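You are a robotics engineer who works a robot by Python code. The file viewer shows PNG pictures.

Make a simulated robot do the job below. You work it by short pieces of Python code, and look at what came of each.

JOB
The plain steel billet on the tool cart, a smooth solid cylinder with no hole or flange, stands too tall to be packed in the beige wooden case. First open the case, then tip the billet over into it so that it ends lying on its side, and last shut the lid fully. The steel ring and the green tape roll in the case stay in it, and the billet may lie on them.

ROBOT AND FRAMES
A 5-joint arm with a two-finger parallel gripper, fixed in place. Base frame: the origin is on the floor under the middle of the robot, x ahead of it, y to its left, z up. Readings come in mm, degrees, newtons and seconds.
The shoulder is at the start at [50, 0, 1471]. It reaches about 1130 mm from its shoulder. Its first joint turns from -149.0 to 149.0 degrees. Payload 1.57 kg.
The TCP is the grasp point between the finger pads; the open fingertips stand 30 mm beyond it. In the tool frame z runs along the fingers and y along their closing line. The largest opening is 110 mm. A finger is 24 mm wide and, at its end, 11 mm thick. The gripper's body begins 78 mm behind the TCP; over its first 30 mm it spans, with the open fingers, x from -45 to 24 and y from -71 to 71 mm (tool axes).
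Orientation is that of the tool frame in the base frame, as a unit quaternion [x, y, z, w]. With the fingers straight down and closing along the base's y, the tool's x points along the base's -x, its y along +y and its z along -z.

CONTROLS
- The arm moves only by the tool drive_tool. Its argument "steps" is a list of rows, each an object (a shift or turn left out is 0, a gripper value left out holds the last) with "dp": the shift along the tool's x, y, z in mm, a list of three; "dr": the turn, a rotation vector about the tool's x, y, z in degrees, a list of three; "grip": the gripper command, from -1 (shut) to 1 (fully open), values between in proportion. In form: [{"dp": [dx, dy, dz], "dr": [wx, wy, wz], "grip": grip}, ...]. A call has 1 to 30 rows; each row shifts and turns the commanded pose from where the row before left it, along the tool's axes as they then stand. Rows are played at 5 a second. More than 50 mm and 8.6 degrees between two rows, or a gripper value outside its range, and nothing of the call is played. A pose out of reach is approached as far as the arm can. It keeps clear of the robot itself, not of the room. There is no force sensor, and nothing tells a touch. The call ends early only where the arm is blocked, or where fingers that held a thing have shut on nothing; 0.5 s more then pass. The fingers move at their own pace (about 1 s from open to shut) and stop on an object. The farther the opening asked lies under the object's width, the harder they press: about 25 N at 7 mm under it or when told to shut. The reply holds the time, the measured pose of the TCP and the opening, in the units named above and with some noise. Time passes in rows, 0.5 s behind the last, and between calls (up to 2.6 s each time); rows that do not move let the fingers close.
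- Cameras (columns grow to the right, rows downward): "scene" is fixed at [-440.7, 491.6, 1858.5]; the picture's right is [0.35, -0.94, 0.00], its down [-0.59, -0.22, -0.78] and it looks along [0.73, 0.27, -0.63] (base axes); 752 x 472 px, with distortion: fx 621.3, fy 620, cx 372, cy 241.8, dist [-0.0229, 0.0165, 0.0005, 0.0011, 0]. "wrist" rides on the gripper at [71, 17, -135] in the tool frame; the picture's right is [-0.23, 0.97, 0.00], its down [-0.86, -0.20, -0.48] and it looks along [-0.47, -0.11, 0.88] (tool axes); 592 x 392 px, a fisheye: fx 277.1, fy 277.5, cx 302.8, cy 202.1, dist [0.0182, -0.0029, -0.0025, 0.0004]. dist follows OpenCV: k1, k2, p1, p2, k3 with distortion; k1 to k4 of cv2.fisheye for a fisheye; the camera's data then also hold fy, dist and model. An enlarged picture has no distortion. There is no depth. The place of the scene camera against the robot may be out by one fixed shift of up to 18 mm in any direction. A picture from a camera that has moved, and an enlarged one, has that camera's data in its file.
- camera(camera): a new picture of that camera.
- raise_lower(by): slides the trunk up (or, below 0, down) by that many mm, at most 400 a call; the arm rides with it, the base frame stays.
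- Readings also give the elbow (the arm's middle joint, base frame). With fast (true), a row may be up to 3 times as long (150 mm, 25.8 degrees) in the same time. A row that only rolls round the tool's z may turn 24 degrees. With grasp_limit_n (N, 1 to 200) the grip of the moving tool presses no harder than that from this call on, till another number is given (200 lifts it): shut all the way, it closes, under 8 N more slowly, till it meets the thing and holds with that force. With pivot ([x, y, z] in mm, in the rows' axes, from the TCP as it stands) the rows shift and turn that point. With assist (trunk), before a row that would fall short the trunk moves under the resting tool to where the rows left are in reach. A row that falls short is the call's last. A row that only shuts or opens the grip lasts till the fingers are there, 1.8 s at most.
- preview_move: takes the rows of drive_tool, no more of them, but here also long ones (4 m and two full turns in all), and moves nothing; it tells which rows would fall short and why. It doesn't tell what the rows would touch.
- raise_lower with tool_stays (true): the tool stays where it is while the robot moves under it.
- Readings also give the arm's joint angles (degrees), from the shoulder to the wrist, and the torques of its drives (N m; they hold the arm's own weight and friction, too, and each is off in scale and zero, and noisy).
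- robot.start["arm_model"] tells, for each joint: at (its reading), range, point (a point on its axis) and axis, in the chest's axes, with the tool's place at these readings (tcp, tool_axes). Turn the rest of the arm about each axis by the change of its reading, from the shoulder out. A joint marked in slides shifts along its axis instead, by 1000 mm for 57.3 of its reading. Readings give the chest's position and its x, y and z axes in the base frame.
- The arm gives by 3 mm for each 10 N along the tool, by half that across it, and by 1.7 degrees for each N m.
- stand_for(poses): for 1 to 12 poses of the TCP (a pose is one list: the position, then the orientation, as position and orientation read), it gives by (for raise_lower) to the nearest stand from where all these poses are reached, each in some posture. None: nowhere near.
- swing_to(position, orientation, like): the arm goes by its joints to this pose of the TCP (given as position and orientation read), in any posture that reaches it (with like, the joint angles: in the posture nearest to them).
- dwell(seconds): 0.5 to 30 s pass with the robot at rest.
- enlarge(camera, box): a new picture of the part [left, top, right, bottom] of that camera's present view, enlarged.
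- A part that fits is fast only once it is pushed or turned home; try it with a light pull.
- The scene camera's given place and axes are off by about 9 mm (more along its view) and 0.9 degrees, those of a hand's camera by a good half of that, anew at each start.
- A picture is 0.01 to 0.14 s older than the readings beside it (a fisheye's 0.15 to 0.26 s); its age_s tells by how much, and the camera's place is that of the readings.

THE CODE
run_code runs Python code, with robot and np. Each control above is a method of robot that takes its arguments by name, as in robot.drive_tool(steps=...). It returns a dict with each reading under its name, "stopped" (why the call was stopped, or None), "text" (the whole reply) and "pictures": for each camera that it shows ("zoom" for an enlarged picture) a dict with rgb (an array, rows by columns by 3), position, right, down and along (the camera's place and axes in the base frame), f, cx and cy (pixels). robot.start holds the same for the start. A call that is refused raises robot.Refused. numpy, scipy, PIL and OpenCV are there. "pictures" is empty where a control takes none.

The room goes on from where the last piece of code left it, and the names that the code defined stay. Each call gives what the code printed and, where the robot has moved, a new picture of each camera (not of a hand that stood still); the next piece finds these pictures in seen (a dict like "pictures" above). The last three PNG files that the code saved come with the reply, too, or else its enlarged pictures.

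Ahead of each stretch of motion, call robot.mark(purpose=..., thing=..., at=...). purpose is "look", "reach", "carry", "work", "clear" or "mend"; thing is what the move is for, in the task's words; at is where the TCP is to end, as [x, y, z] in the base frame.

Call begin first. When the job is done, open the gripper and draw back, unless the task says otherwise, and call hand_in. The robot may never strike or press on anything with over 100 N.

Request:
begin()

```text
The code runs in /workdir/runs/start0.
time_s: 0.0
position: [755.6, 310.8, 1233.6]
orientation: [0.0, 1.0, 0.0, 0.0]
width: 110.1
joint angles: [-23.8, 0.0, 0.0, 14.4, 0.0, -90.0, 23.8]
joint torques: [-0.04, -0.06, 0.1, -0.09, -0.01, -0.01, 0.01]
elbow: [665.3, 271.9, 1471.4]
trunk travel left (down, up): [-966.0, 4.0]
chest position: [-0.6, 0.6, 1471.9]
chest axes: [[1.0, 0.0, 0.0001], [0.0, 1.0, 0.0], [-0.0001, 0.0, 1.0]]
at 0 s; pictures: scene, wrist
```

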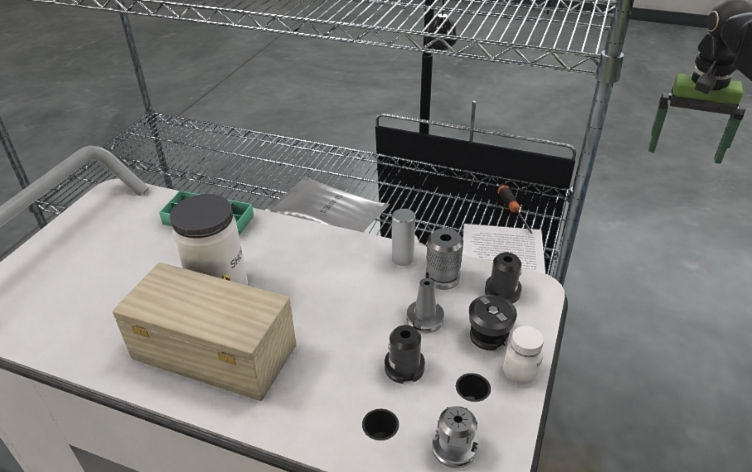

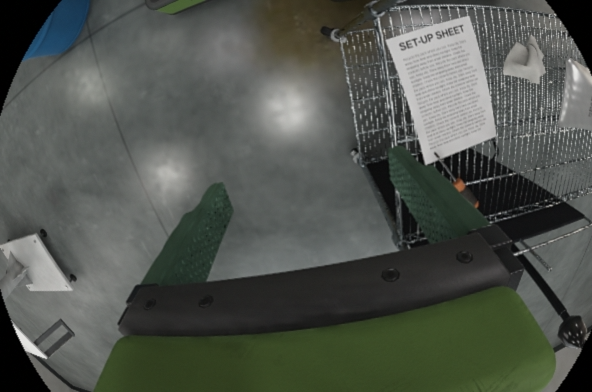

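```python
import json
s=robot.start
for k,v in s.items():
    if k!='pictures': print(k, v)
for c,p in s['pictures'].items():
    print(c,{k:v for k,v in p.items() if k!='rgb'})
from PIL import Image
Image.fromarray(s['pictures']['scene']['rgb']).resize((1504,944),Image.LANCZOS).save('a.png')
r=robot.enlarge(camera='scene',box=[90,230,330,420]); Image.fromarray(r['pictures']['zoom']['rgb']).save('b.png')
print({k:v for k,v in r['pictures']['zoom'].items() if k!='rgb'},r['pictures']['zoom']['rgb'].shape)
z_case=r['pictures']['zoom']
r=robot.enlarge(camera='scene',box=[350,180,570,380]); Image.fromarray(r['pictures']['zoom']['rgb']).save('c.png')
z_tools=r['pictures']['zoom']
```

```text
stopped None
text time_s: 0.0
position: [755.6, 310.8, 1233.6]
orientation: [0.0, 1.0, 0.0, 0.0]
width: 110.1
joint angles: [-23.8, 0.0, 0.0, 14.4, 0.0, -90.0, 23.8]
joint torques: [-0.04, -0.06, 0.1, -0.09, -0.01, -0.01, 0.01]
elbow: [665.3, 271.9, 1471.4]
trunk travel left (down, up): [-966.0, 4.0]
chest position: [-0.6, 0.6, 1471.9]
chest axes: [[1.0, 0.0, 0.0001], [0.0, 1.0, 0.0], [-0.0001, 0.0, 1.0]]
time_s 0.0
position [755.6, 310.8, 1233.6]
orientation [0.0, 1.0, 0.0, 0.0]
width 110.1
joint angles [-23.8, 0.0, 0.0, 14.4, 0.0, -90.0, 23.8]
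joint torques [-0.04, -0.06, 0.1, -0.09, -0.01, -0.01, 0.01]
elbow [665.3, 271.9, 1471.4]
trunk travel left (down, up) [-966.0, 4.0]
chest position [-0.6, 0.6, 1471.9]
chest axes [[1.0, 0.0, 0.0001], [0.0, 1.0, 0.0], [-0.0001, 0.0, 1.0]]
arm_model {'at': [-23.8, 0.0, 0.0, 14.39, 0.0, -90.0, 23.8], 'range': [[-147.0, 147.0], [0.0, 0.0], [0.0, 0.0], [0.0, 22.0], [-164.0, 164.0], [-115.0, 115.0], [-172.0, 172.0]], 'point': [[50.1, -0.1, -109.9], [50.1, -0.1, 0.1], [416.1, 161.4, 0.1], [664.1, 270.8, 0.1], [664.1, 270.8, 0.1], [755.6, 311.2, 0.1], [755.6, 311.2, -64.9]], 'axis': [[-0.0001, 0.0, -1.0], [0.0, 0.0, 0.0], [0.0, 0.0, 0.0], [0.9149, 0.4036, 0.0], [0.9149, 0.4036, 0.0], [0.4036, -0.9149, 0.0], [-0.0001, 0.0, -1.0]], 'slides': [False, False, False, True, False, False, False], 'tcp': [755.6, 311.2, -237.9], 'tool_axes': [[-1.0, 0.0, 0.0001], [0.0, 1.0, 0.0], [-0.0001, 0.0, -1.0]]}
scene {'position': array([-440.7,  491.6, 1858.5]), 'right': array([ 0.3459, -0.9383,  0.    ]), 'down': array([-0.591 , -0.2178, -0.7767]), 'along': array([ 0.7288,  0.2686, -0.6299]), 'f': 621.3, 'cx': 372.0, 'cy': 241.8, 'fy': 620.0, 'dist': array([-0.0229,  0.0165,  0.0005,  0.0011,  0.    ]), 'model': 'radial', 'age_s': 0.099}
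wrist {'position': array([ 683.3,  326.9, 1368.5]), 'right': array([ 0.2268,  0.9739, -0.0028]), 'down': array([ 0.8552, -0.1978,  0.4791]), 'along': array([ 0.466 , -0.111 , -0.8777]), 'f': 277.1, 'cx': 302.8, 'cy': 202.1, 'fy': 277.5, 'dist': array([ 0.0182, -0.0029, -0.0025,  0.0004]), 'model': 'fisheye', 'age_s': 0.25}
{'position': array([-440.7,  491.6, 1858.5]), 'right': array([ 0.3459, -0.9383,  0.    ]), 'down': array([-0.591 , -0.2178, -0.7767]), 'along': array([ 0.7288,  0.2686, -0.6299]), 'f': 1529.9, 'cx': 777.2, 'cy': 29.4, 'age_s': 0.099} (472, 752, 3)
at 0 s; pictures: a.png, b.png, c.png
```

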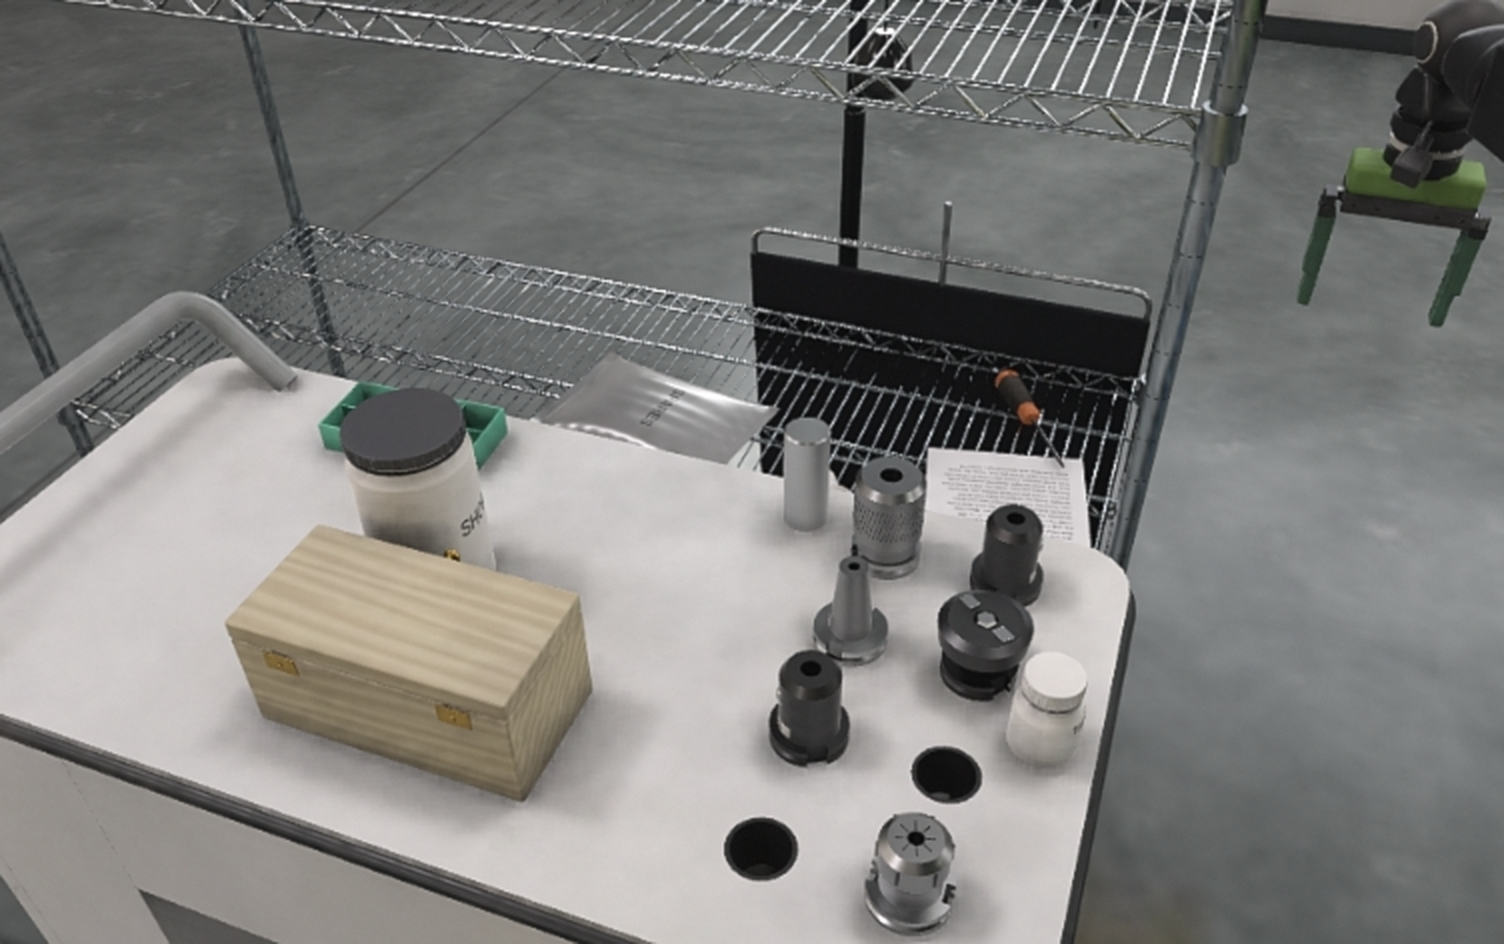

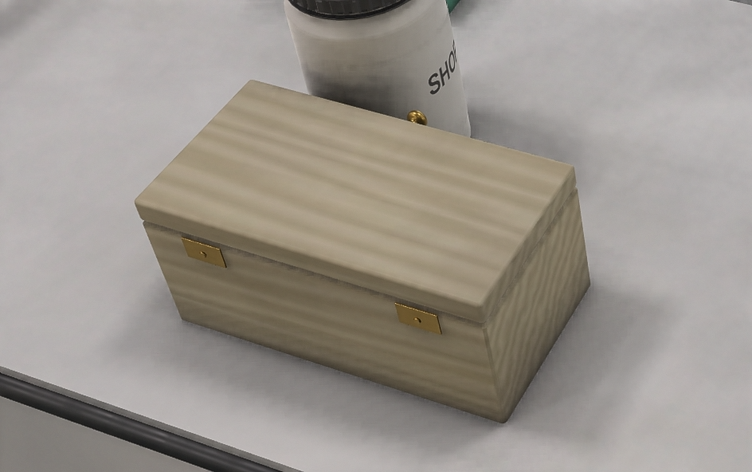

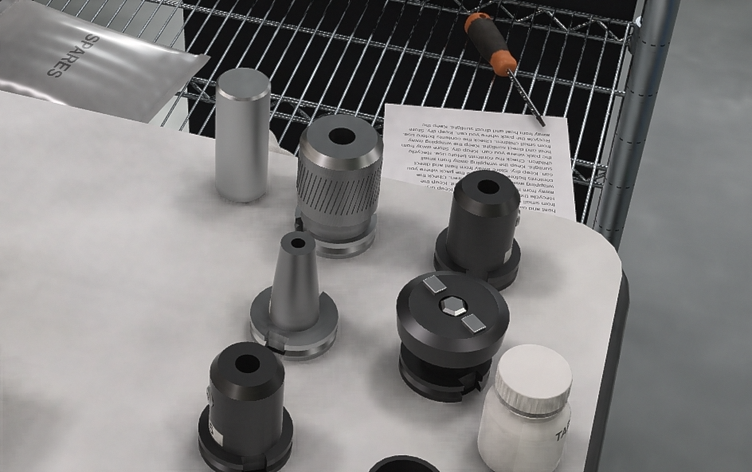

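```python
import cv2
from scipy.spatial.transform import Rotation as Rot
def zoom(cam,box,name=None):
    p=robot.enlarge(camera=cam,box=box)['pictures']['zoom']
    if name: Image.fromarray(p['rgb']).resize((p['rgb'].shape[1]*2,p['rgb'].shape[0]*2),Image.BICUBIC).save(name)
    return p
def ray(p,u,v):
    K=np.array([[p['f'],0,p['cx']],[0,p.get('fy',p['f']),p['cy']],[0,0,1]])
    pt=np.array([[[u,v]]],float)
    m=p.get('model')
    if m=='fisheye': x,y=cv2.fisheye.undistortPoints(pt,K,np.array(p['dist']))[0,0]
    elif m: x,y=cv2.undistortPoints(pt,K,np.array(p['dist']))[0,0]
    else: x,y=(u-p['cx'])/p['f'],(v-p['cy'])/p.get('fy',p['f'])
    d=x*np.array(p['right'])+y*np.array(p['down'])+np.array(p['along'])
    return np.array(p['position'],float),d/np.linalg.norm(d)
def atz(p,u,v,z):
    o,d=ray(p,u,v); return o+d*(z-o[2])/d[2]
def proj(p,P):
    P=np.atleast_2d(np.array(P,float))-p['position']
    c=np.stack([P@p['right'],P@p['down'],P@p['along']],1)
    K=np.array([[p['f'],0,p['cx']],[0,p.get('fy',p['f']),p['cy']],[0,0,1]])
    m=p.get('model')
    if m=='fisheye':
        r=np.hypot(c[:,0],c[:,1]); th=np.arctan2(r,c[:,2]); k=p['dist']
        td=th*(1+k[0]*th**2+k[1]*th**4+k[2]*th**6+k[3]*th**8)
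        return np.stack([K[0,0]*td*c[:,0]/r+K[0,2],K[1,1]*td*c[:,1]/r+K[1,2]],1)
    return cv2.projectPoints(c,np.zeros(3),np.zeros(3),K,np.array(p['dist']) if m else np.zeros(5))[0][:,0]
def tri(rs):
    A=np.zeros((3,3));b=np.zeros(3)
    for o,d in rs:
        M=np.eye(3)-np.outer(d,d);A+=M;b+=M@o
    X=np.linalg.solve(A,b)
    return X,[float(np.linalg.norm(np.cross(X-o,d))) for o,d in rs]
np.set_printoptions(precision=1,suppress=True)
S0=s['pictures']['scene'];W0=s['pictures']['wrist']
zA=zoom('scene',[100,255,310,405],'a.png')
zB=zoom('scene',[165,235,290,314],'b.png')
zC=zoom('scene',[360,200,485,290],'c.png')
for z in (1000,1050,1100,1150):
    print(z,[atz(S0,u,v,z) for u,v in [(262,400),(296,345),(132,358),(403,258),(404,368),(216,285)]])
```

```text
1000 [array([  94.3,  884.9, 1000. ]), array([ 224.1,  884.2, 1000. ]), array([  94. , 1146.3, 1000. ]), array([ 524. ,  776.9, 1000. ]), array([ 241.5,  683.2, 1000. ]), array([ 312.9, 1105.9, 1000. ])]
1050 [array([  63.1,  862. , 1050. ]), array([ 185.4,  861.4, 1050. ]), array([  62.9, 1108.2, 1050. ]), array([ 467.8,  760.3, 1050. ]), array([ 201.8,  672.1, 1050. ]), array([ 269. , 1070.2, 1050. ])]
1100 [array([  32.,  839., 1100.]), array([ 146.6,  838.5, 1100. ]), array([  31.7, 1070.1, 1100. ]), array([ 411.6,  743.7, 1100. ]), array([ 162. ,  660.9, 1100. ]), array([ 225.1, 1034.4, 1100. ])]
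1150 [array([   0.8,  816.1, 1150. ]), array([ 107.9,  815.6, 1150. ]), array([   0.6, 1031.9, 1150. ]), array([ 355.4,  727.1, 1150. ]), array([ 122.3,  649.8, 1150. ]), array([ 181.2,  998.6, 1150. ])]
at 0 s; pictures: a.png, b.png, c.png
```

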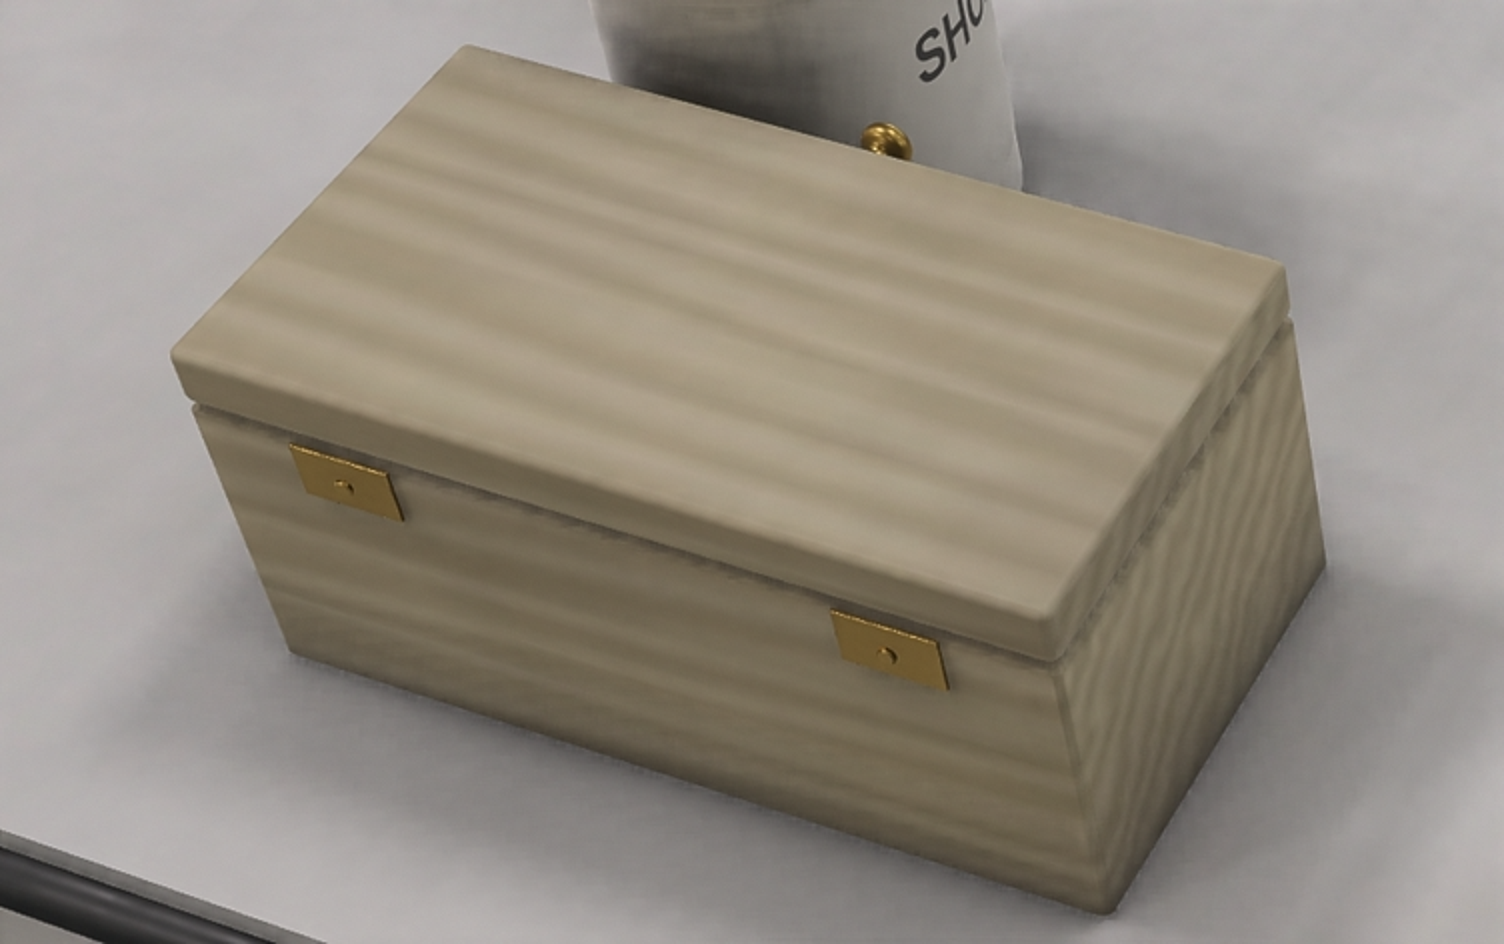

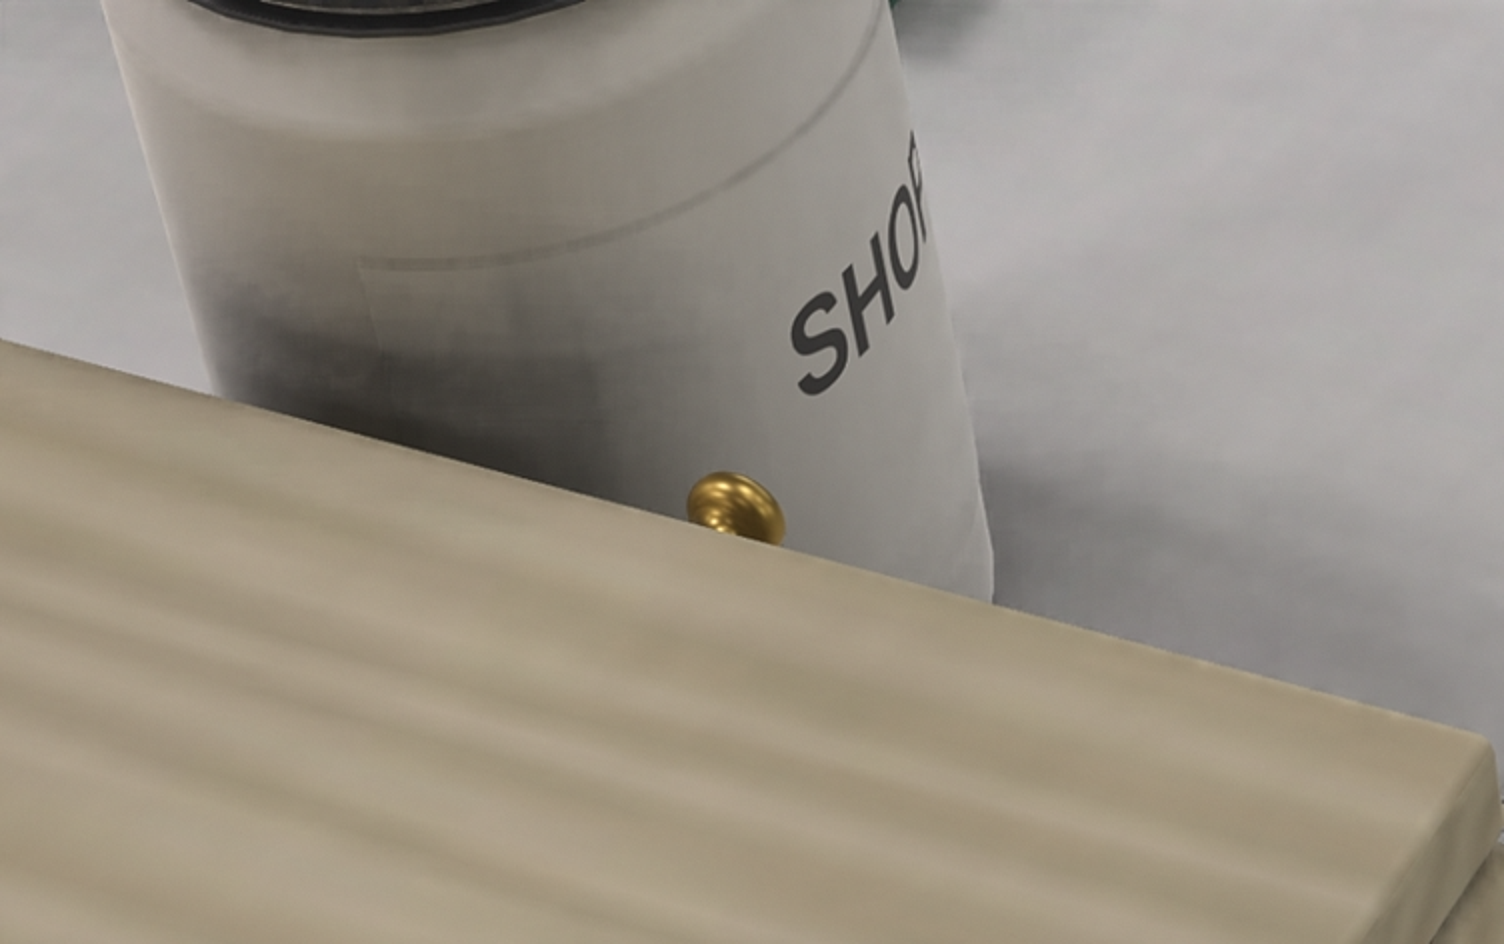

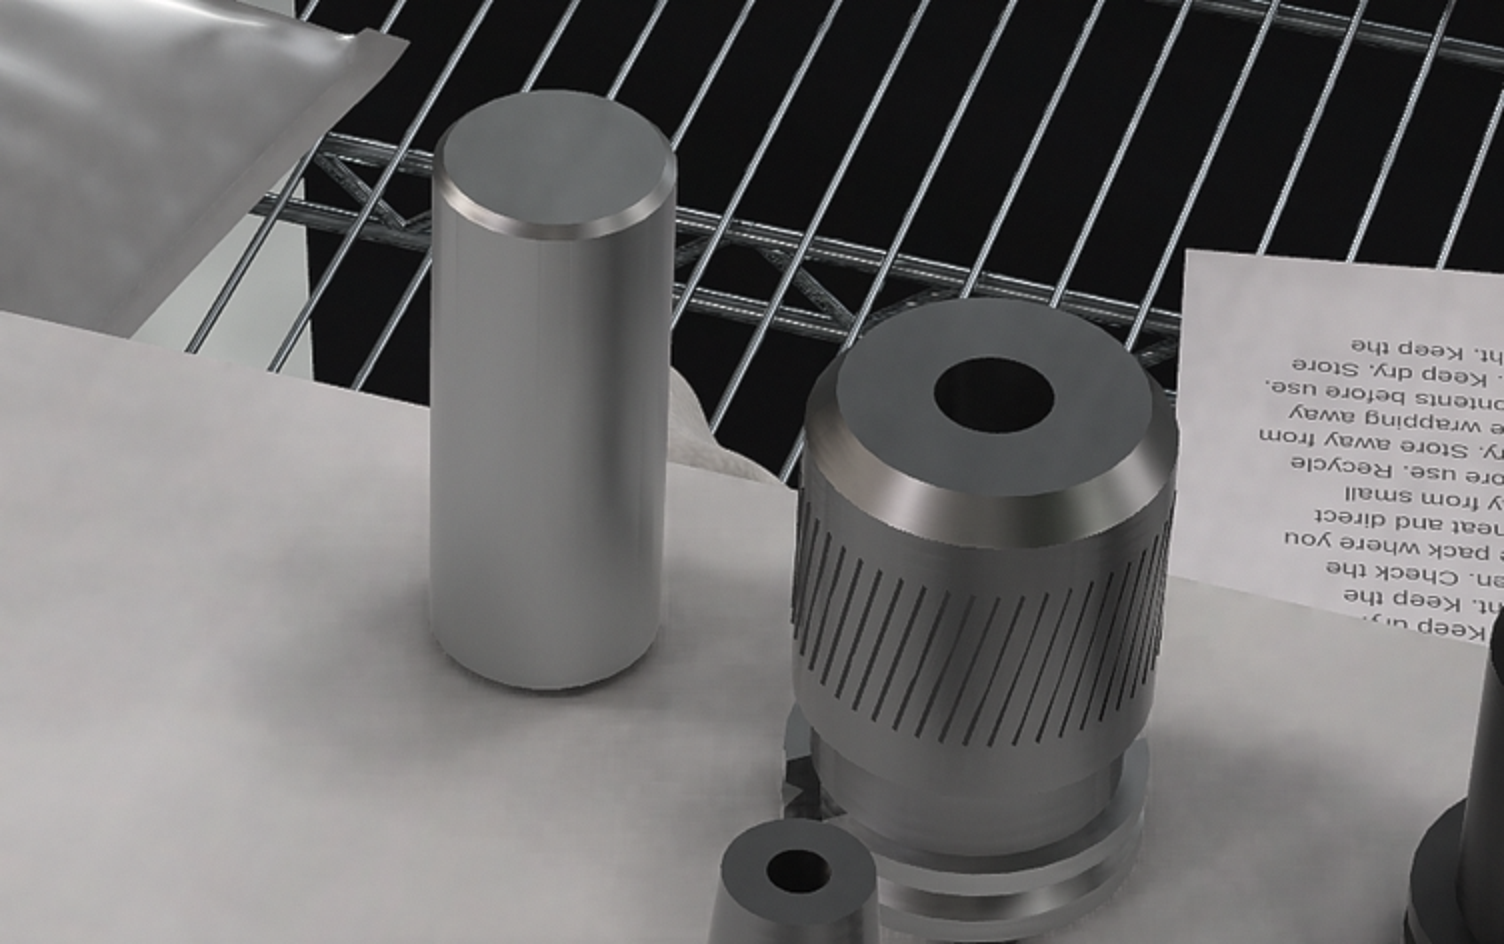

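```python
Image.fromarray(W0['rgb']).resize((592*3,392*3),Image.LANCZOS).save('a.png')
zD=zoom('scene',[430,0,752,300],'b.png')
zE=zoom('wrist',[310,0,592,260],'c.png')
for k in (zD,zE): print({a:b for a,b in k.items() if a!='rgb'},k['rgb'].shape)
```

```text
{'position': array([-440.7,  491.6, 1858.5]), 'right': array([ 0.3, -0.9,  0. ]), 'down': array([-0.6, -0.2, -0.8]), 'along': array([ 0.7,  0.3, -0.6]), 'f': 968.4, 'cx': 141.2, 'cy': 380.3, 'age_s': 0.099} (472, 752, 3)
{'position': array([ 683.3,  326.9, 1368.5]), 'right': array([ 0.2,  1. , -0. ]), 'down': array([ 0.9, -0.2,  0.5]), 'along': array([ 0.5, -0.1, -0.9]), 'f': 238.1, 'cx': 81.2, 'cy': 510.5, 'age_s': 0.25} (592, 592, 3)
at 0 s; pictures: a.png, b.png, c.png
```

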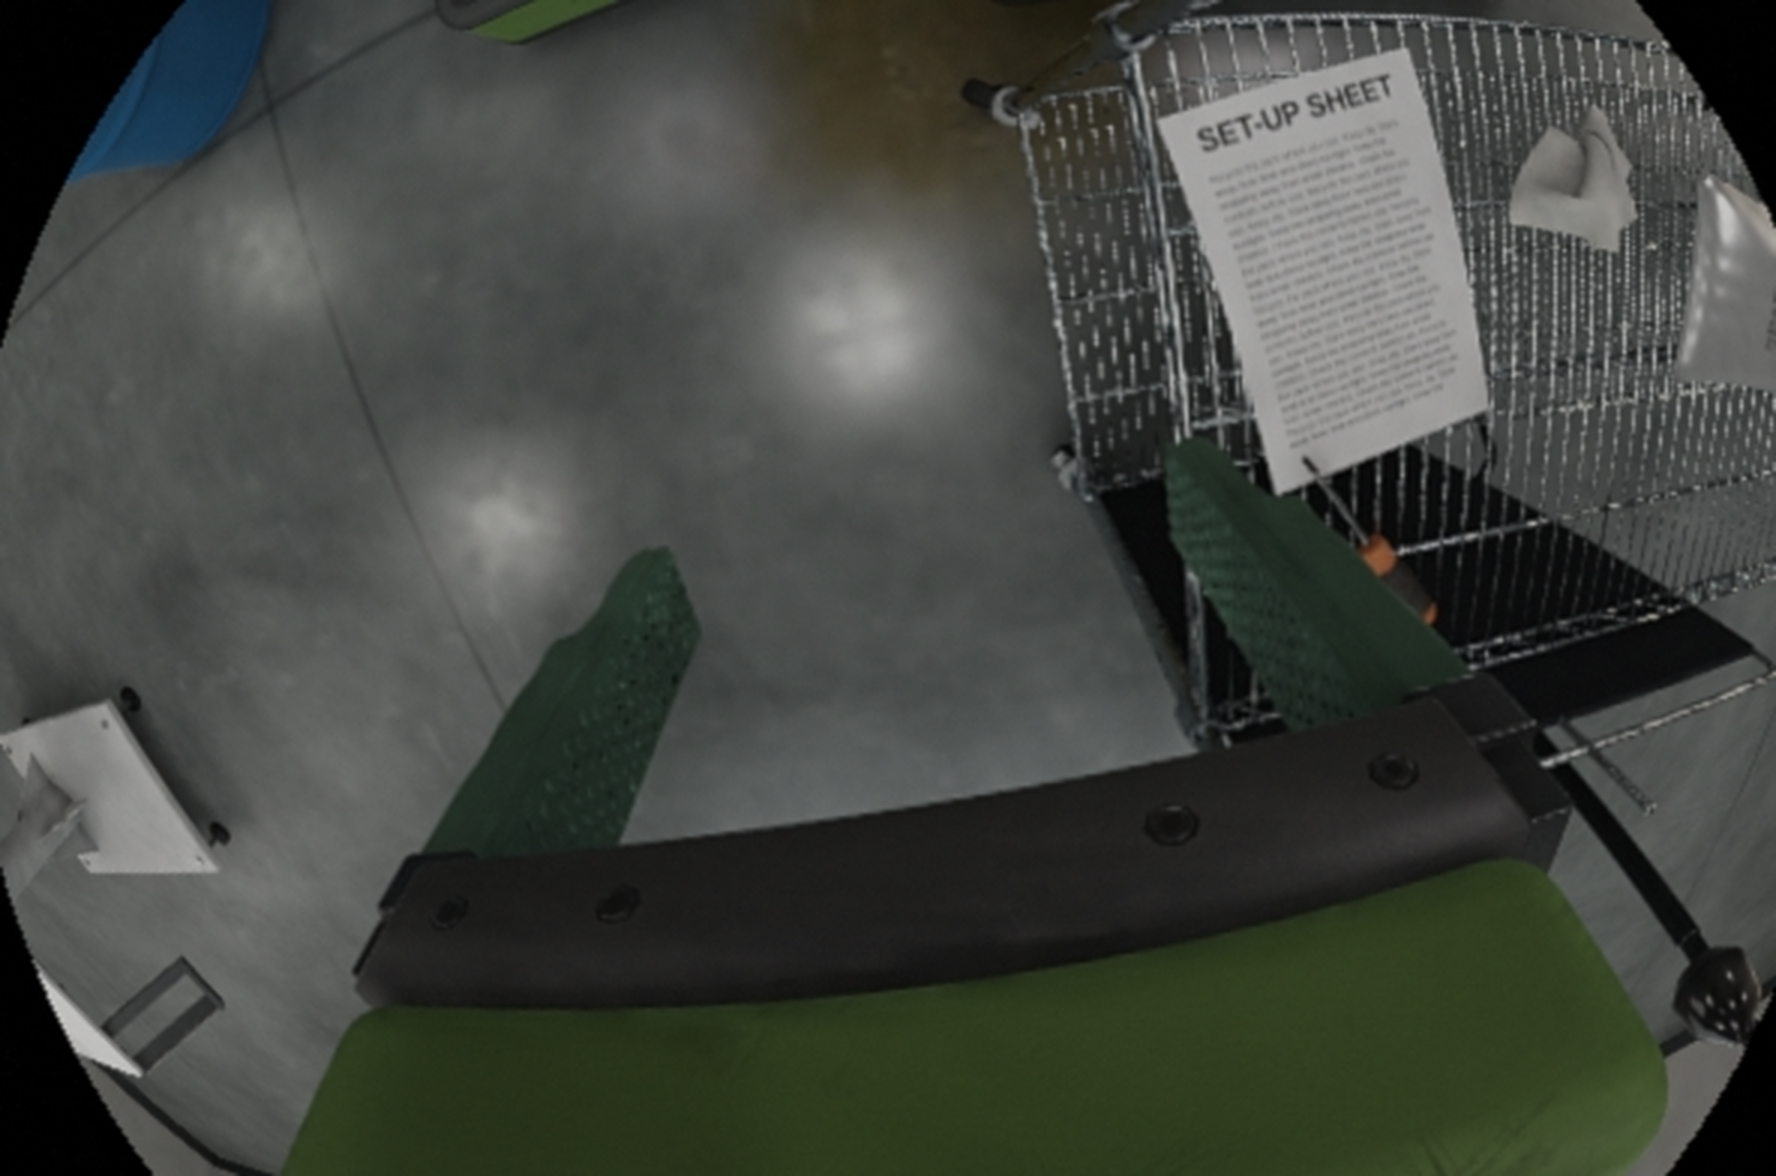

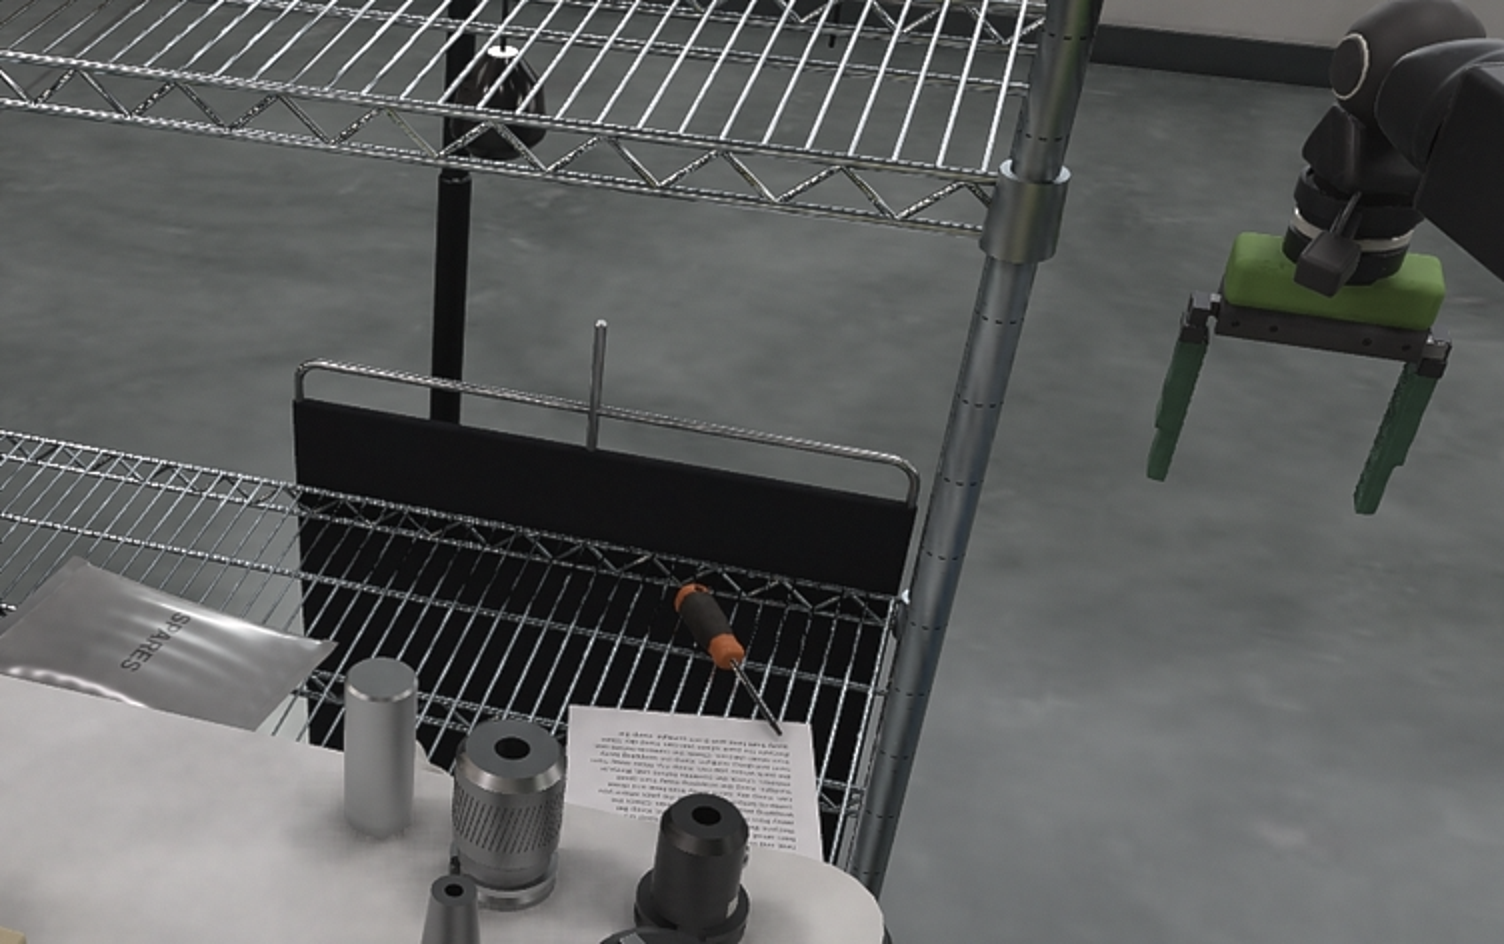

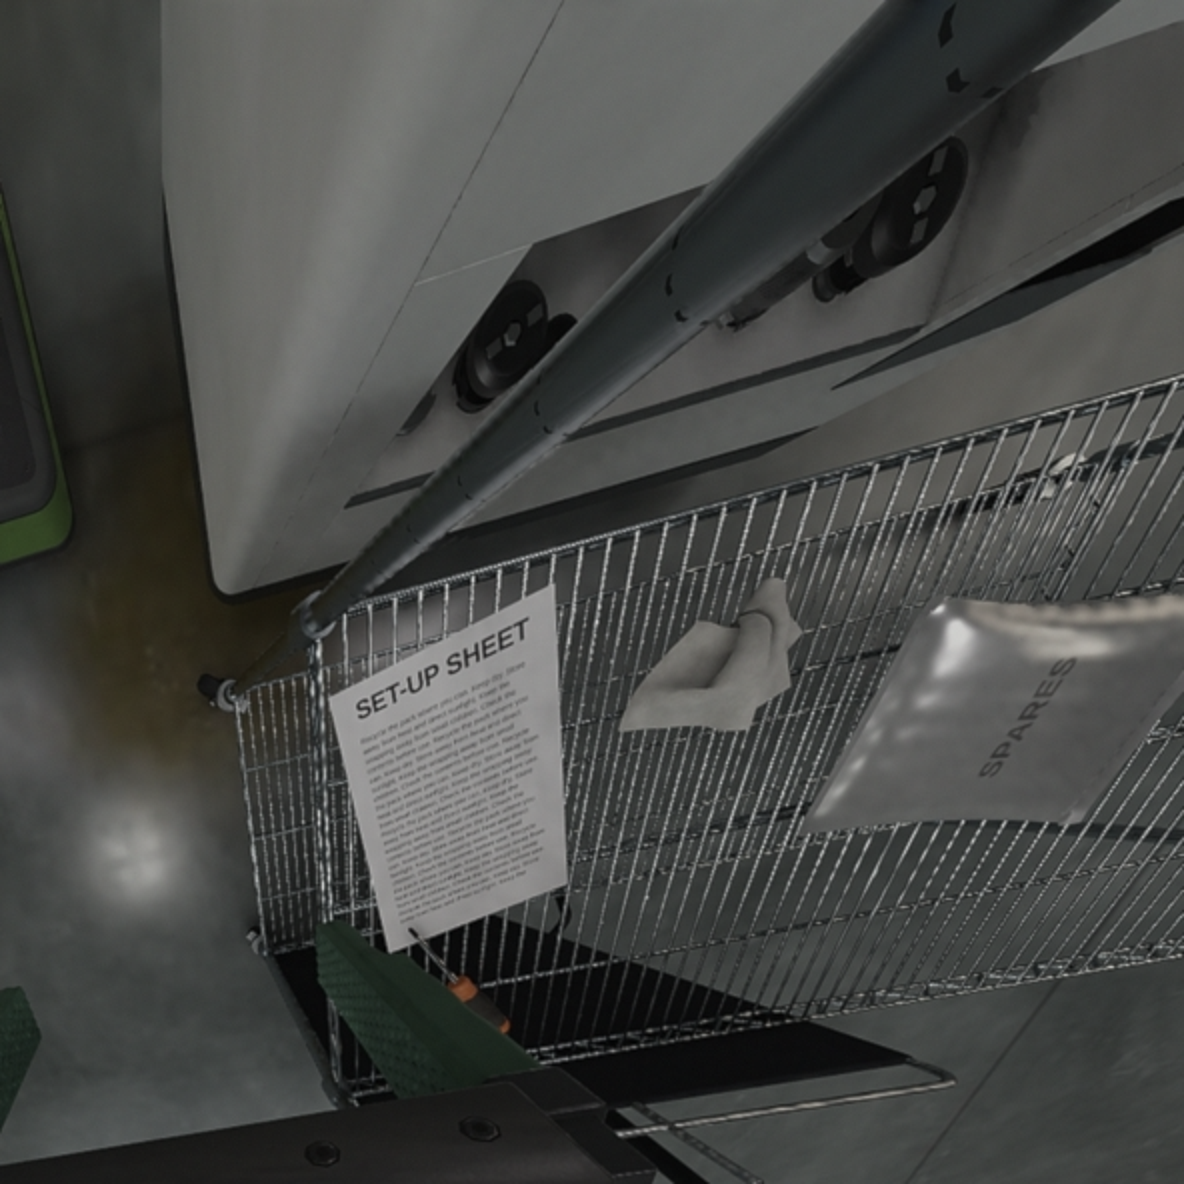

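```python
def T2(a,ua,b,ub): return tri([ray(a,*ua),ray(b,*ub)])
h=lambda u,v,k=2:((u+.5)/k-.5,(v+.5)/k-.5)
print('sheet1',T2(zD,h(569,706),W0,h(1488,409,3)))
print('sheet2',T2(zD,h(809,724),W0,h(1278,494,3)))
print('tip',T2(zD,h(780,734),W0,h(1306,458,3)))
print('rod',T2(zD,h(601,321),W0,h(1654,810,3)))
zs=T2(zD,h(809,724),W0,h(1278,494,3))[0][2]
pc=atz(W0,*h(1128,25,3),zs);print('post',pc, 'floor',atz(W0,*h(975,92,3),0))
for z in (1000,1200,1400,1500): print(z,proj(zD,[pc[0],pc[1],z])*2)
print('cart foot',atz(zE,*h(215,595),100),atz(zE,*h(215,595),0))
# gripper tips in the scene picture
for sy in (-60,60): print(proj(zD,[755.6,310.8+sy,1203.6])*2)
for z in (950,1000,1050,1100):
    print(z,'cart edge',[atz(S0,u,v,z) for u,v in [(566,292),(535,265),(270,211),(530,470),(0,357),(320,470)]])
    a,b=atz(S0,362.5,424,z),atz(S0,399,424,z);print('hole',np.linalg.norm(a-b))
    a,b=atz(z_tools,250,322,z+20),atz(z_tools,339,322,z+20);print('flange',np.linalg.norm(a-b))
```

```text
sheet1 (array([893.3, 721.1, 843.2]), [2.4765094774361223, 2.476509477435933])
sheet2 (array([920.9, 525.7, 859. ]), [6.090011507345681, 6.090011507345604])
tip (array([896.9, 546.8, 861. ]), [6.715580395632477, 6.715580395632559])
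rod (array([1126.3,  769.6, 1075.6]), [9.634921921840302, 9.63492192184048])
post [607.  473.9 859. ] floor [549.3 458.4   0. ]
1000 [[847.3 837.3]]
1200 [[907.9 589.2]]
1400 [[983.1 281.4]]
1500 [[1028.   98.]]
cart foot [416.3 494.5 100. ] [395.2 507.7   0. ]
[[1298.3  528.9]]
[[1097.9  494.4]]
950 cart edge [array([593.9, 436.1, 950. ]), array([658.8, 511.1, 950. ]), array([ 636.9, 1158. ,  950. ]), array([152.9, 441.1, 950. ]), array([  39.1, 1422.7,  950. ]), array([ 36.7, 756.4, 950. ])]
hole 62.26702245214547
flange 74.88919929742872
1000 cart edge [array([ 537. ,  439.1, 1000. ]), array([ 598.3,  510. , 1000. ]), array([ 577.6, 1121.3, 1000. ]), array([ 120.2,  443.9, 1000. ]), array([  12.7, 1371.4, 1000. ]), array([  10.4,  741.8, 1000. ])]
hole 58.84010872335365
flange 70.67483805390434
1050 cart edge [array([ 480.1,  442.2, 1050. ]), array([ 537.8,  508.9, 1050. ]), array([ 518.3, 1084.6, 1050. ]), array([  87.5,  446.7, 1050. ]), array([ -13.7, 1320.2, 1050. ]), array([ -15.8,  727.2, 1050. ])]
hole 55.41319499456201
flange 66.46047681037989
1100 cart edge [array([ 423.1,  445.2, 1100. ]), array([ 477.3,  507.9, 1100. ]), array([ 459. , 1047.9, 1100. ]), array([  54.9,  449.5, 1100. ]), array([ -40.1, 1268.9, 1100. ]), array([ -42.1,  712.7, 1100. ])]
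hole 51.986281265770195
flange 62.24611556685547
at 0 s; pictures: none, as the robot has not moved
```

```python
for rows in ([{'dp':[0,0,20]}],[{'dp':[0,0,50]}],[{'dp':[0,0,100]}],[{'dp':[0,0,250]}],[{'dr':[0,-45,0]}],[{'dp':[200,-80,0]}],[{'dr':[40,0,0]}]):
    r=robot.preview_move(steps=rows);print(rows,r['text'],'\n')
print(r.keys())
print(robot.stand_for(poses=[[500,200,1000,0,1,0,0]])['text'])
print([m for m in dir(robot) if not m.startswith('_')])
```

```text
[{'dp': [0, 0, 20]}] would fall short: row 1 (row 1: the arm can't take that pose from this posture; short by 20.0 mm and 0.0 degrees; no clear posture reaches the last pose from here; with assist the robot looks for a place from which the rows are in reach) 

[{'dp': [0, 0, 50]}] would fall short: row 1 (row 1: the arm can't take that pose from this posture; short by 49.0 mm and 0.0 degrees; the last pose is in reach with the trunk moved by -50.0 mm; with assist the robot looks for a place from which the rows are in reach) 

[{'dp': [0, 0, 100]}] would fall short: row 1 (row 1: the arm can't take that pose from this posture; short by 99.0 mm and 0.0 degrees; the last pose is in reach with the trunk moved by -100.0 mm; with assist the robot looks for a place from which the rows are in reach) 

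[{'dp': [0, 0, 250]}] would fall short: row 1 (row 1: the arm can't take that pose from this posture; short by 249.0 mm and 0.0 degrees; the last pose is in reach with the trunk moved by -250.0 mm; with assist the robot looks for a place from which the rows are in reach) 

[{'dr': [0, -45, 0]}] would fall short: row 1 (row 1: the arm can't take that pose from this posture; short by 2.0 mm and 38.0 degrees; no clear posture reaches the last pose from here; with assist the robot looks for a place from which the rows are in reach) 

[{'dp': [200, -80, 0]}] every row is in reach 

[{'dr': [40, 0, 0]}] would fall short: row 1 (row 1: the arm can't take that pose from this posture; short by 2.0 mm and 32.0 degrees; no clear posture reaches the last pose from here; with assist the robot looks for a place from which the rows are in reach) 

dict_keys(['stopped', 'text', 'would fall short', 'pictures'])
by: None
['Refused', 'start']
at 0 s; pictures: scene, wrist
```

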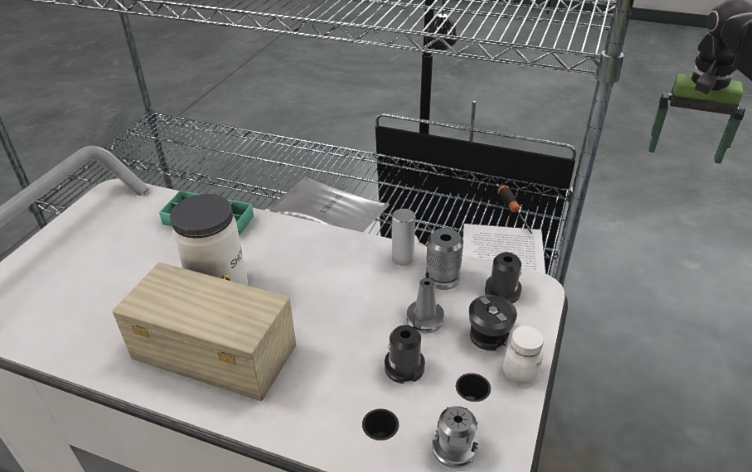

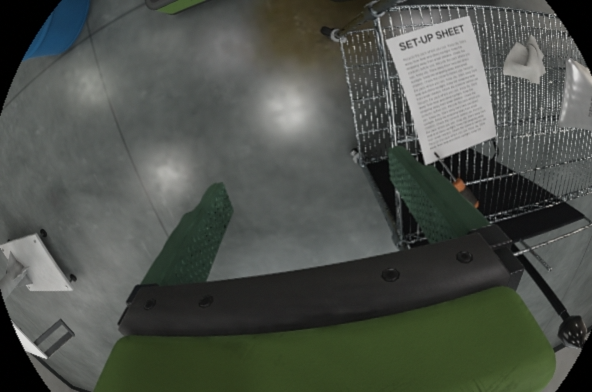

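```python
from scipy.interpolate import CubicSpline, PchipInterpolator
L=238.0; SH=np.array([50.1,-0.1])
def unit(v): v=np.array(v,float); return v/np.linalg.norm(v)
def frame(d,xh):
    z=unit(d); x=unit(np.array(xh,float)-z*np.dot(xh,z)); return np.stack([x,np.cross(z,x),z],1)
AM=s['arm_model']
def fk(q,chest_z):
    T=np.eye(4)
    for i in range(7):
        ax=np.array(AM['axis'][i]); 
        if not ax.any(): continue
        ax=unit(ax); dq=np.radians(q[i]-AM['at'][i]); M=np.eye(4)
        if AM['slides'][i]: M[:3,3]=ax*dq*1000
        else:
            R=Rot.from_rotvec(ax*dq).as_matrix(); p=np.array(AM['point'][i]); M[:3,:3]=R; M[:3,3]=p-R@p
        T=T@M
    return T[:3,:3]@np.array(AM['tcp'])+T[:3,3]+[0,0,chest_z], T[:3,:3]@np.array(AM['tool_axes']).T
def ik(p,R):
    w=p-L*R[:,2]; v=w[:2]-SH; r=np.linalg.norm(v); az=np.arctan2(v[1],v[0])
    Rl=Rot.from_euler('z',-az).as_matrix()@R; d=Rl[:,2]
    j6=-np.degrees(np.arccos(d[0])); j5=np.degrees(np.arctan2(d[1],-d[2]))
    q=[-np.degrees(az),0,0,14.39+(r-771.1)*0.0573,j5,j6,0]
    R0=fk(q,0)[1]; M=R0.T@R; q[6]=np.degrees(np.arctan2(M[1,0],M[0,0]))
    return np.array([np.degrees(az),r,w[2],j5,j6,q[6]])
state={}
log=[]
def upd(r):
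    state['r']=r; state['p']=np.array(r['position'],float); state['R']=Rot.from_quat(r['orientation']).as_matrix(); state['cz']=r['chest position'][2]
upd(s)
cmd={'p':np.array([755.6,311.2,1233.5]),'R':state['R'].copy()}
def sample(fn,mm=35,deg=6,ease=True,minn=2,N=400):
    ts=np.linspace(0,1,N+1); P=[fn(t) for t in ts]
    c=[0]
    for a,b in zip(P[:-1],P[1:]):
        dw=np.linalg.norm((b[0]-L*b[1][:,2])-(a[0]-L*a[1][:,2]))
        c.append(c[-1]+1e-9+max(max(np.linalg.norm(b[0]-a[0]),dw)/mm,np.degrees(Rot.from_matrix(a[1].T@b[1]).magnitude())/deg))
    c=np.array(c); n=max(minn,int(np.ceil(c[-1]+(2 if ease else 0))))
    w=np.array([min(1,(i+1)/3,(n-i)/3) for i in range(n)]) if ease else np.ones(n)
    tt=np.interp(np.cumsum(w)/w.sum()*c[-1],c,ts)
    return [fn(t) for t in tt]
def rows_of(poses,grip=None,p=None,R=None):
    p=cmd['p'] if p is None else p; R=cmd['R'] if R is None else R; rows=[]
    for i,(q,Q) in enumerate(poses):
        row={'dp':[round(float(x),3) for x in R.T@(q-p)],'dr':[round(float(x),4) for x in Rot.from_matrix(R.T@Q).as_rotvec(degrees=True)]}
        if grip is not None: row['grip']=float(grip[i] if np.ndim(grip) else grip)
        rows.append(row); p,R=q,Q
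    return rows
def report(r):
    upd(r); print('stopped',r['stopped'],'| t',r['time_s'],'pos',state['p'],'w',r['width'],'q',r['joint angles'],'tq',r['joint torques'],'cz',state['cz'])
    print('  off cmd',state['p']-cmd['p'],np.round(Rot.from_matrix(state['R']@cmd['R'].T).as_rotvec(degrees=True),2).tolist())
def go(poses,grip=None,**kw):
    rows=rows_of(poses,grip)
    r=robot.drive_tool(steps=rows,**kw); cmd['p'],cmd['R']=poses[-1][0].copy(),poses[-1][1].copy(); report(r); return r
def lift(by):
    r=robot.raise_lower(by=float(by)); cmd['p']=cmd['p']+[0,0,by]; report(r); return r
def prev(poses): return robot.preview_move(steps=rows_of(poses))['text']
def gw(w): return w/55.0-1
def wz(): return (cmd['p']-L*cmd['R'][:,2])[2]
def wpath(keys,z=None):
    # keys: (wrist xy, R); starts at the commanded pose; wrist height is kept
    from scipy.spatial.transform import RotationSpline
    w0=cmd['p']-L*cmd['R'][:,2]; z=w0[2] if z is None else z
    W=np.array([w0[:2]]+[k[0] for k in keys],float); Rs=Rot.from_matrix([cmd['R']]+[k[1] for k in keys])
    dl=np.maximum(np.linalg.norm(np.diff(W,axis=0),axis=1),(Rs[:-1].inv()*Rs[1:]).magnitude()*250)+1e-6
    t=np.r_[0,np.cumsum(dl)]/dl.sum()
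    cs=CubicSpline(t,W,bc_type='natural'); rs=RotationSpline(t,Rs)
    def fn(u):
        R=rs(min(u,t[-1])).as_matrix(); return np.r_[cs(u),w0[2]+(z-w0[2])*u]+L*R[:,2],R
    return fn
def pol(az,r): return SH+r*np.array([np.cos(np.radians(az)),np.sin(np.radians(az))])
def dirv(az,pitch): a,b=np.radians([az,pitch]); return np.array([np.cos(a)*np.cos(b),np.sin(a)*np.cos(b),-np.sin(b)])
f=wpath([(pol(26,650),frame(dirv(150,77),[-1,0,0])),(pol(36,555),frame(dirv(145,58),[-1,0,0]))])
P1=sample(f,mm=42)
for p,R in P1: print(p,ik(p,R),np.linalg.norm(p[:2]-[590,465]).round())
print(prev(P1))
```

```text
[ 742.9  310.1 1233.5] [  23.9  761.5 1471.5    0.8  -90.6   23.8] 218.0
[ 717.5  307.9 1233.8] [  24.   742.2 1471.5    2.3  -91.7   24. ] 202.0
[ 679.4  305.3 1234.7] [  24.3  713.6 1471.5    4.6  -93.5   24.3] 183.0
[ 641.2  305.  1236.2] [  24.8  685.9 1471.5    7.   -95.1   24.9] 168.0
[ 603.2  308.7 1238.4] [  25.6  659.9 1471.5    9.6  -96.7   25.7] 157.0
[ 566.2  317.4 1241.5] [  26.7  636.6 1471.5   12.7  -98.    26.6] 150.0
[ 530.4  330.3 1245.6] [  28.1  616.3 1471.5   16.   -98.9   27.8] 147.0
[ 495.8  345.8 1250.4] [  29.8  598.5 1471.5   19.6  -99.6   29.2] 152.0
[ 462.1  362.9 1256.1] [  31.7  582.6 1471.5   23.2 -100.    30.7] 164.0
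[ 428.9  380.6 1262.6] [  33.8  568.3 1471.5   26.9 -100.1   32.4] 182.0
[ 406.8  392.6 1267.2] [  35.2  559.3 1471.5   29.4 -100.    33.6] 197.0
[ 395.8  398.5 1269.7] [  36.   555.  1471.5   30.6  -99.9   34.2] 205.0
every row is in reach
at 0 s; pictures: scene, wrist
```

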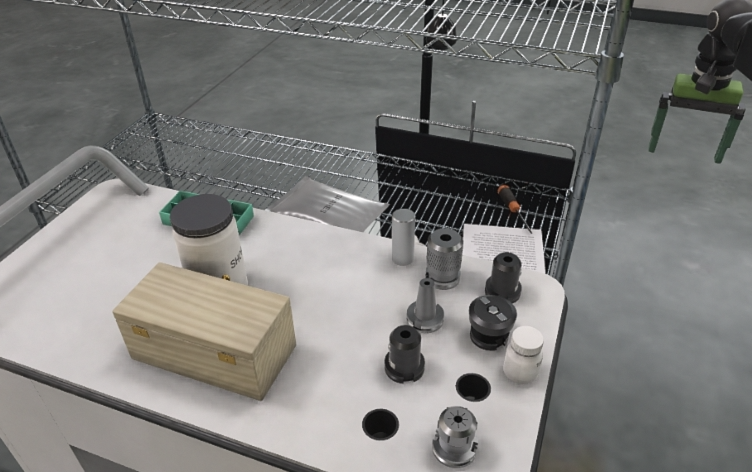

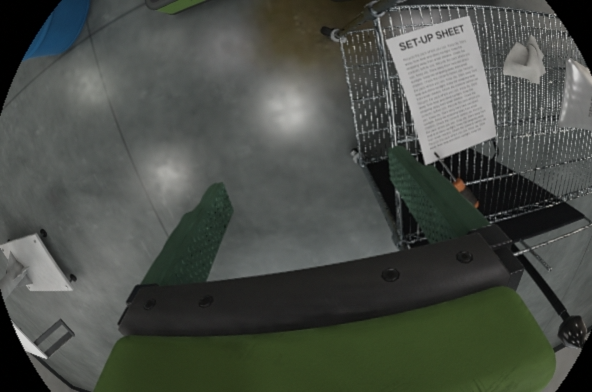

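```python
cal=[]
def snap_grip(name=None,half=60):
    u,v=proj(S0,state['p']-30*state['R'][:,2])[0]+[18,-4]
    box=[int(max(0,u-half)),int(max(0,v-half)),int(min(752,u+half)),int(min(472,v+half))]
    z=zoom('scene',box,name); cal.append(dict(pic=z,p=state['p'].copy(),R=state['R'].copy(),w=state['r']['width'])); return z
snap_grip('g0.png')
f=wpath([(pol(25.3,645),frame(dirv(152,77),[-1,0,0])),(pol(36,555),frame(dirv(145,58),[-1,0,0]))])
P1=sample(f,mm=42)
robot.mark(purpose='reach',thing='knob of the case lid',at=[float(x) for x in P1[-1][0]])
r=go(P1,grip=gw(46))
print(r['text'], list(r['pictures']))
snap_grip('g1.png')
W1=robot.camera(camera='wrist')['pictures']['wrist']; st1=dict(state)
Image.fromarray(W1['rgb']).resize((592*3,392*3),Image.LANCZOS).save('w1.png')
```

```text
stopped None | t 3.1 pos [ 393.5  399.7 1270.4] w 45.9 q [-36.3, 0.0, 0.0, 1.9, 30.4, -99.8, 34.4] tq [0.13, -0.08, 0.1, -0.06, 0.58, -0.16, 0.04] cz 1472.2
  off cmd [-2.3  1.2  0.7] [-0.1, -0.27, -0.04]
time_s: 3.1
position: [393.5, 399.7, 1270.4]
orientation: [-0.038, 0.961, 0.166, -0.217]
width: 45.9
joint angles: [-36.3, 0.0, 0.0, 1.9, 30.4, -99.8, 34.4]
joint torques: [0.13, -0.08, 0.1, -0.06, 0.58, -0.16, 0.04]
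elbow: [417.0, 267.0, 1470.5]
joints allow a turn about the tool's z of: [130.0, -200.0]
trunk travel left (down, up): [-966.0, 4.0]
chest position: [-0.6, 0.5, 1472.2]
chest axes: [[1.0, 0.0, 0.0001], [0.0, 1.0, 0.0], [-0.0001, 0.0, 1.0]] []
at 3 s; pictures: scene, wrist, g0.png, g1.png, w1.png
```

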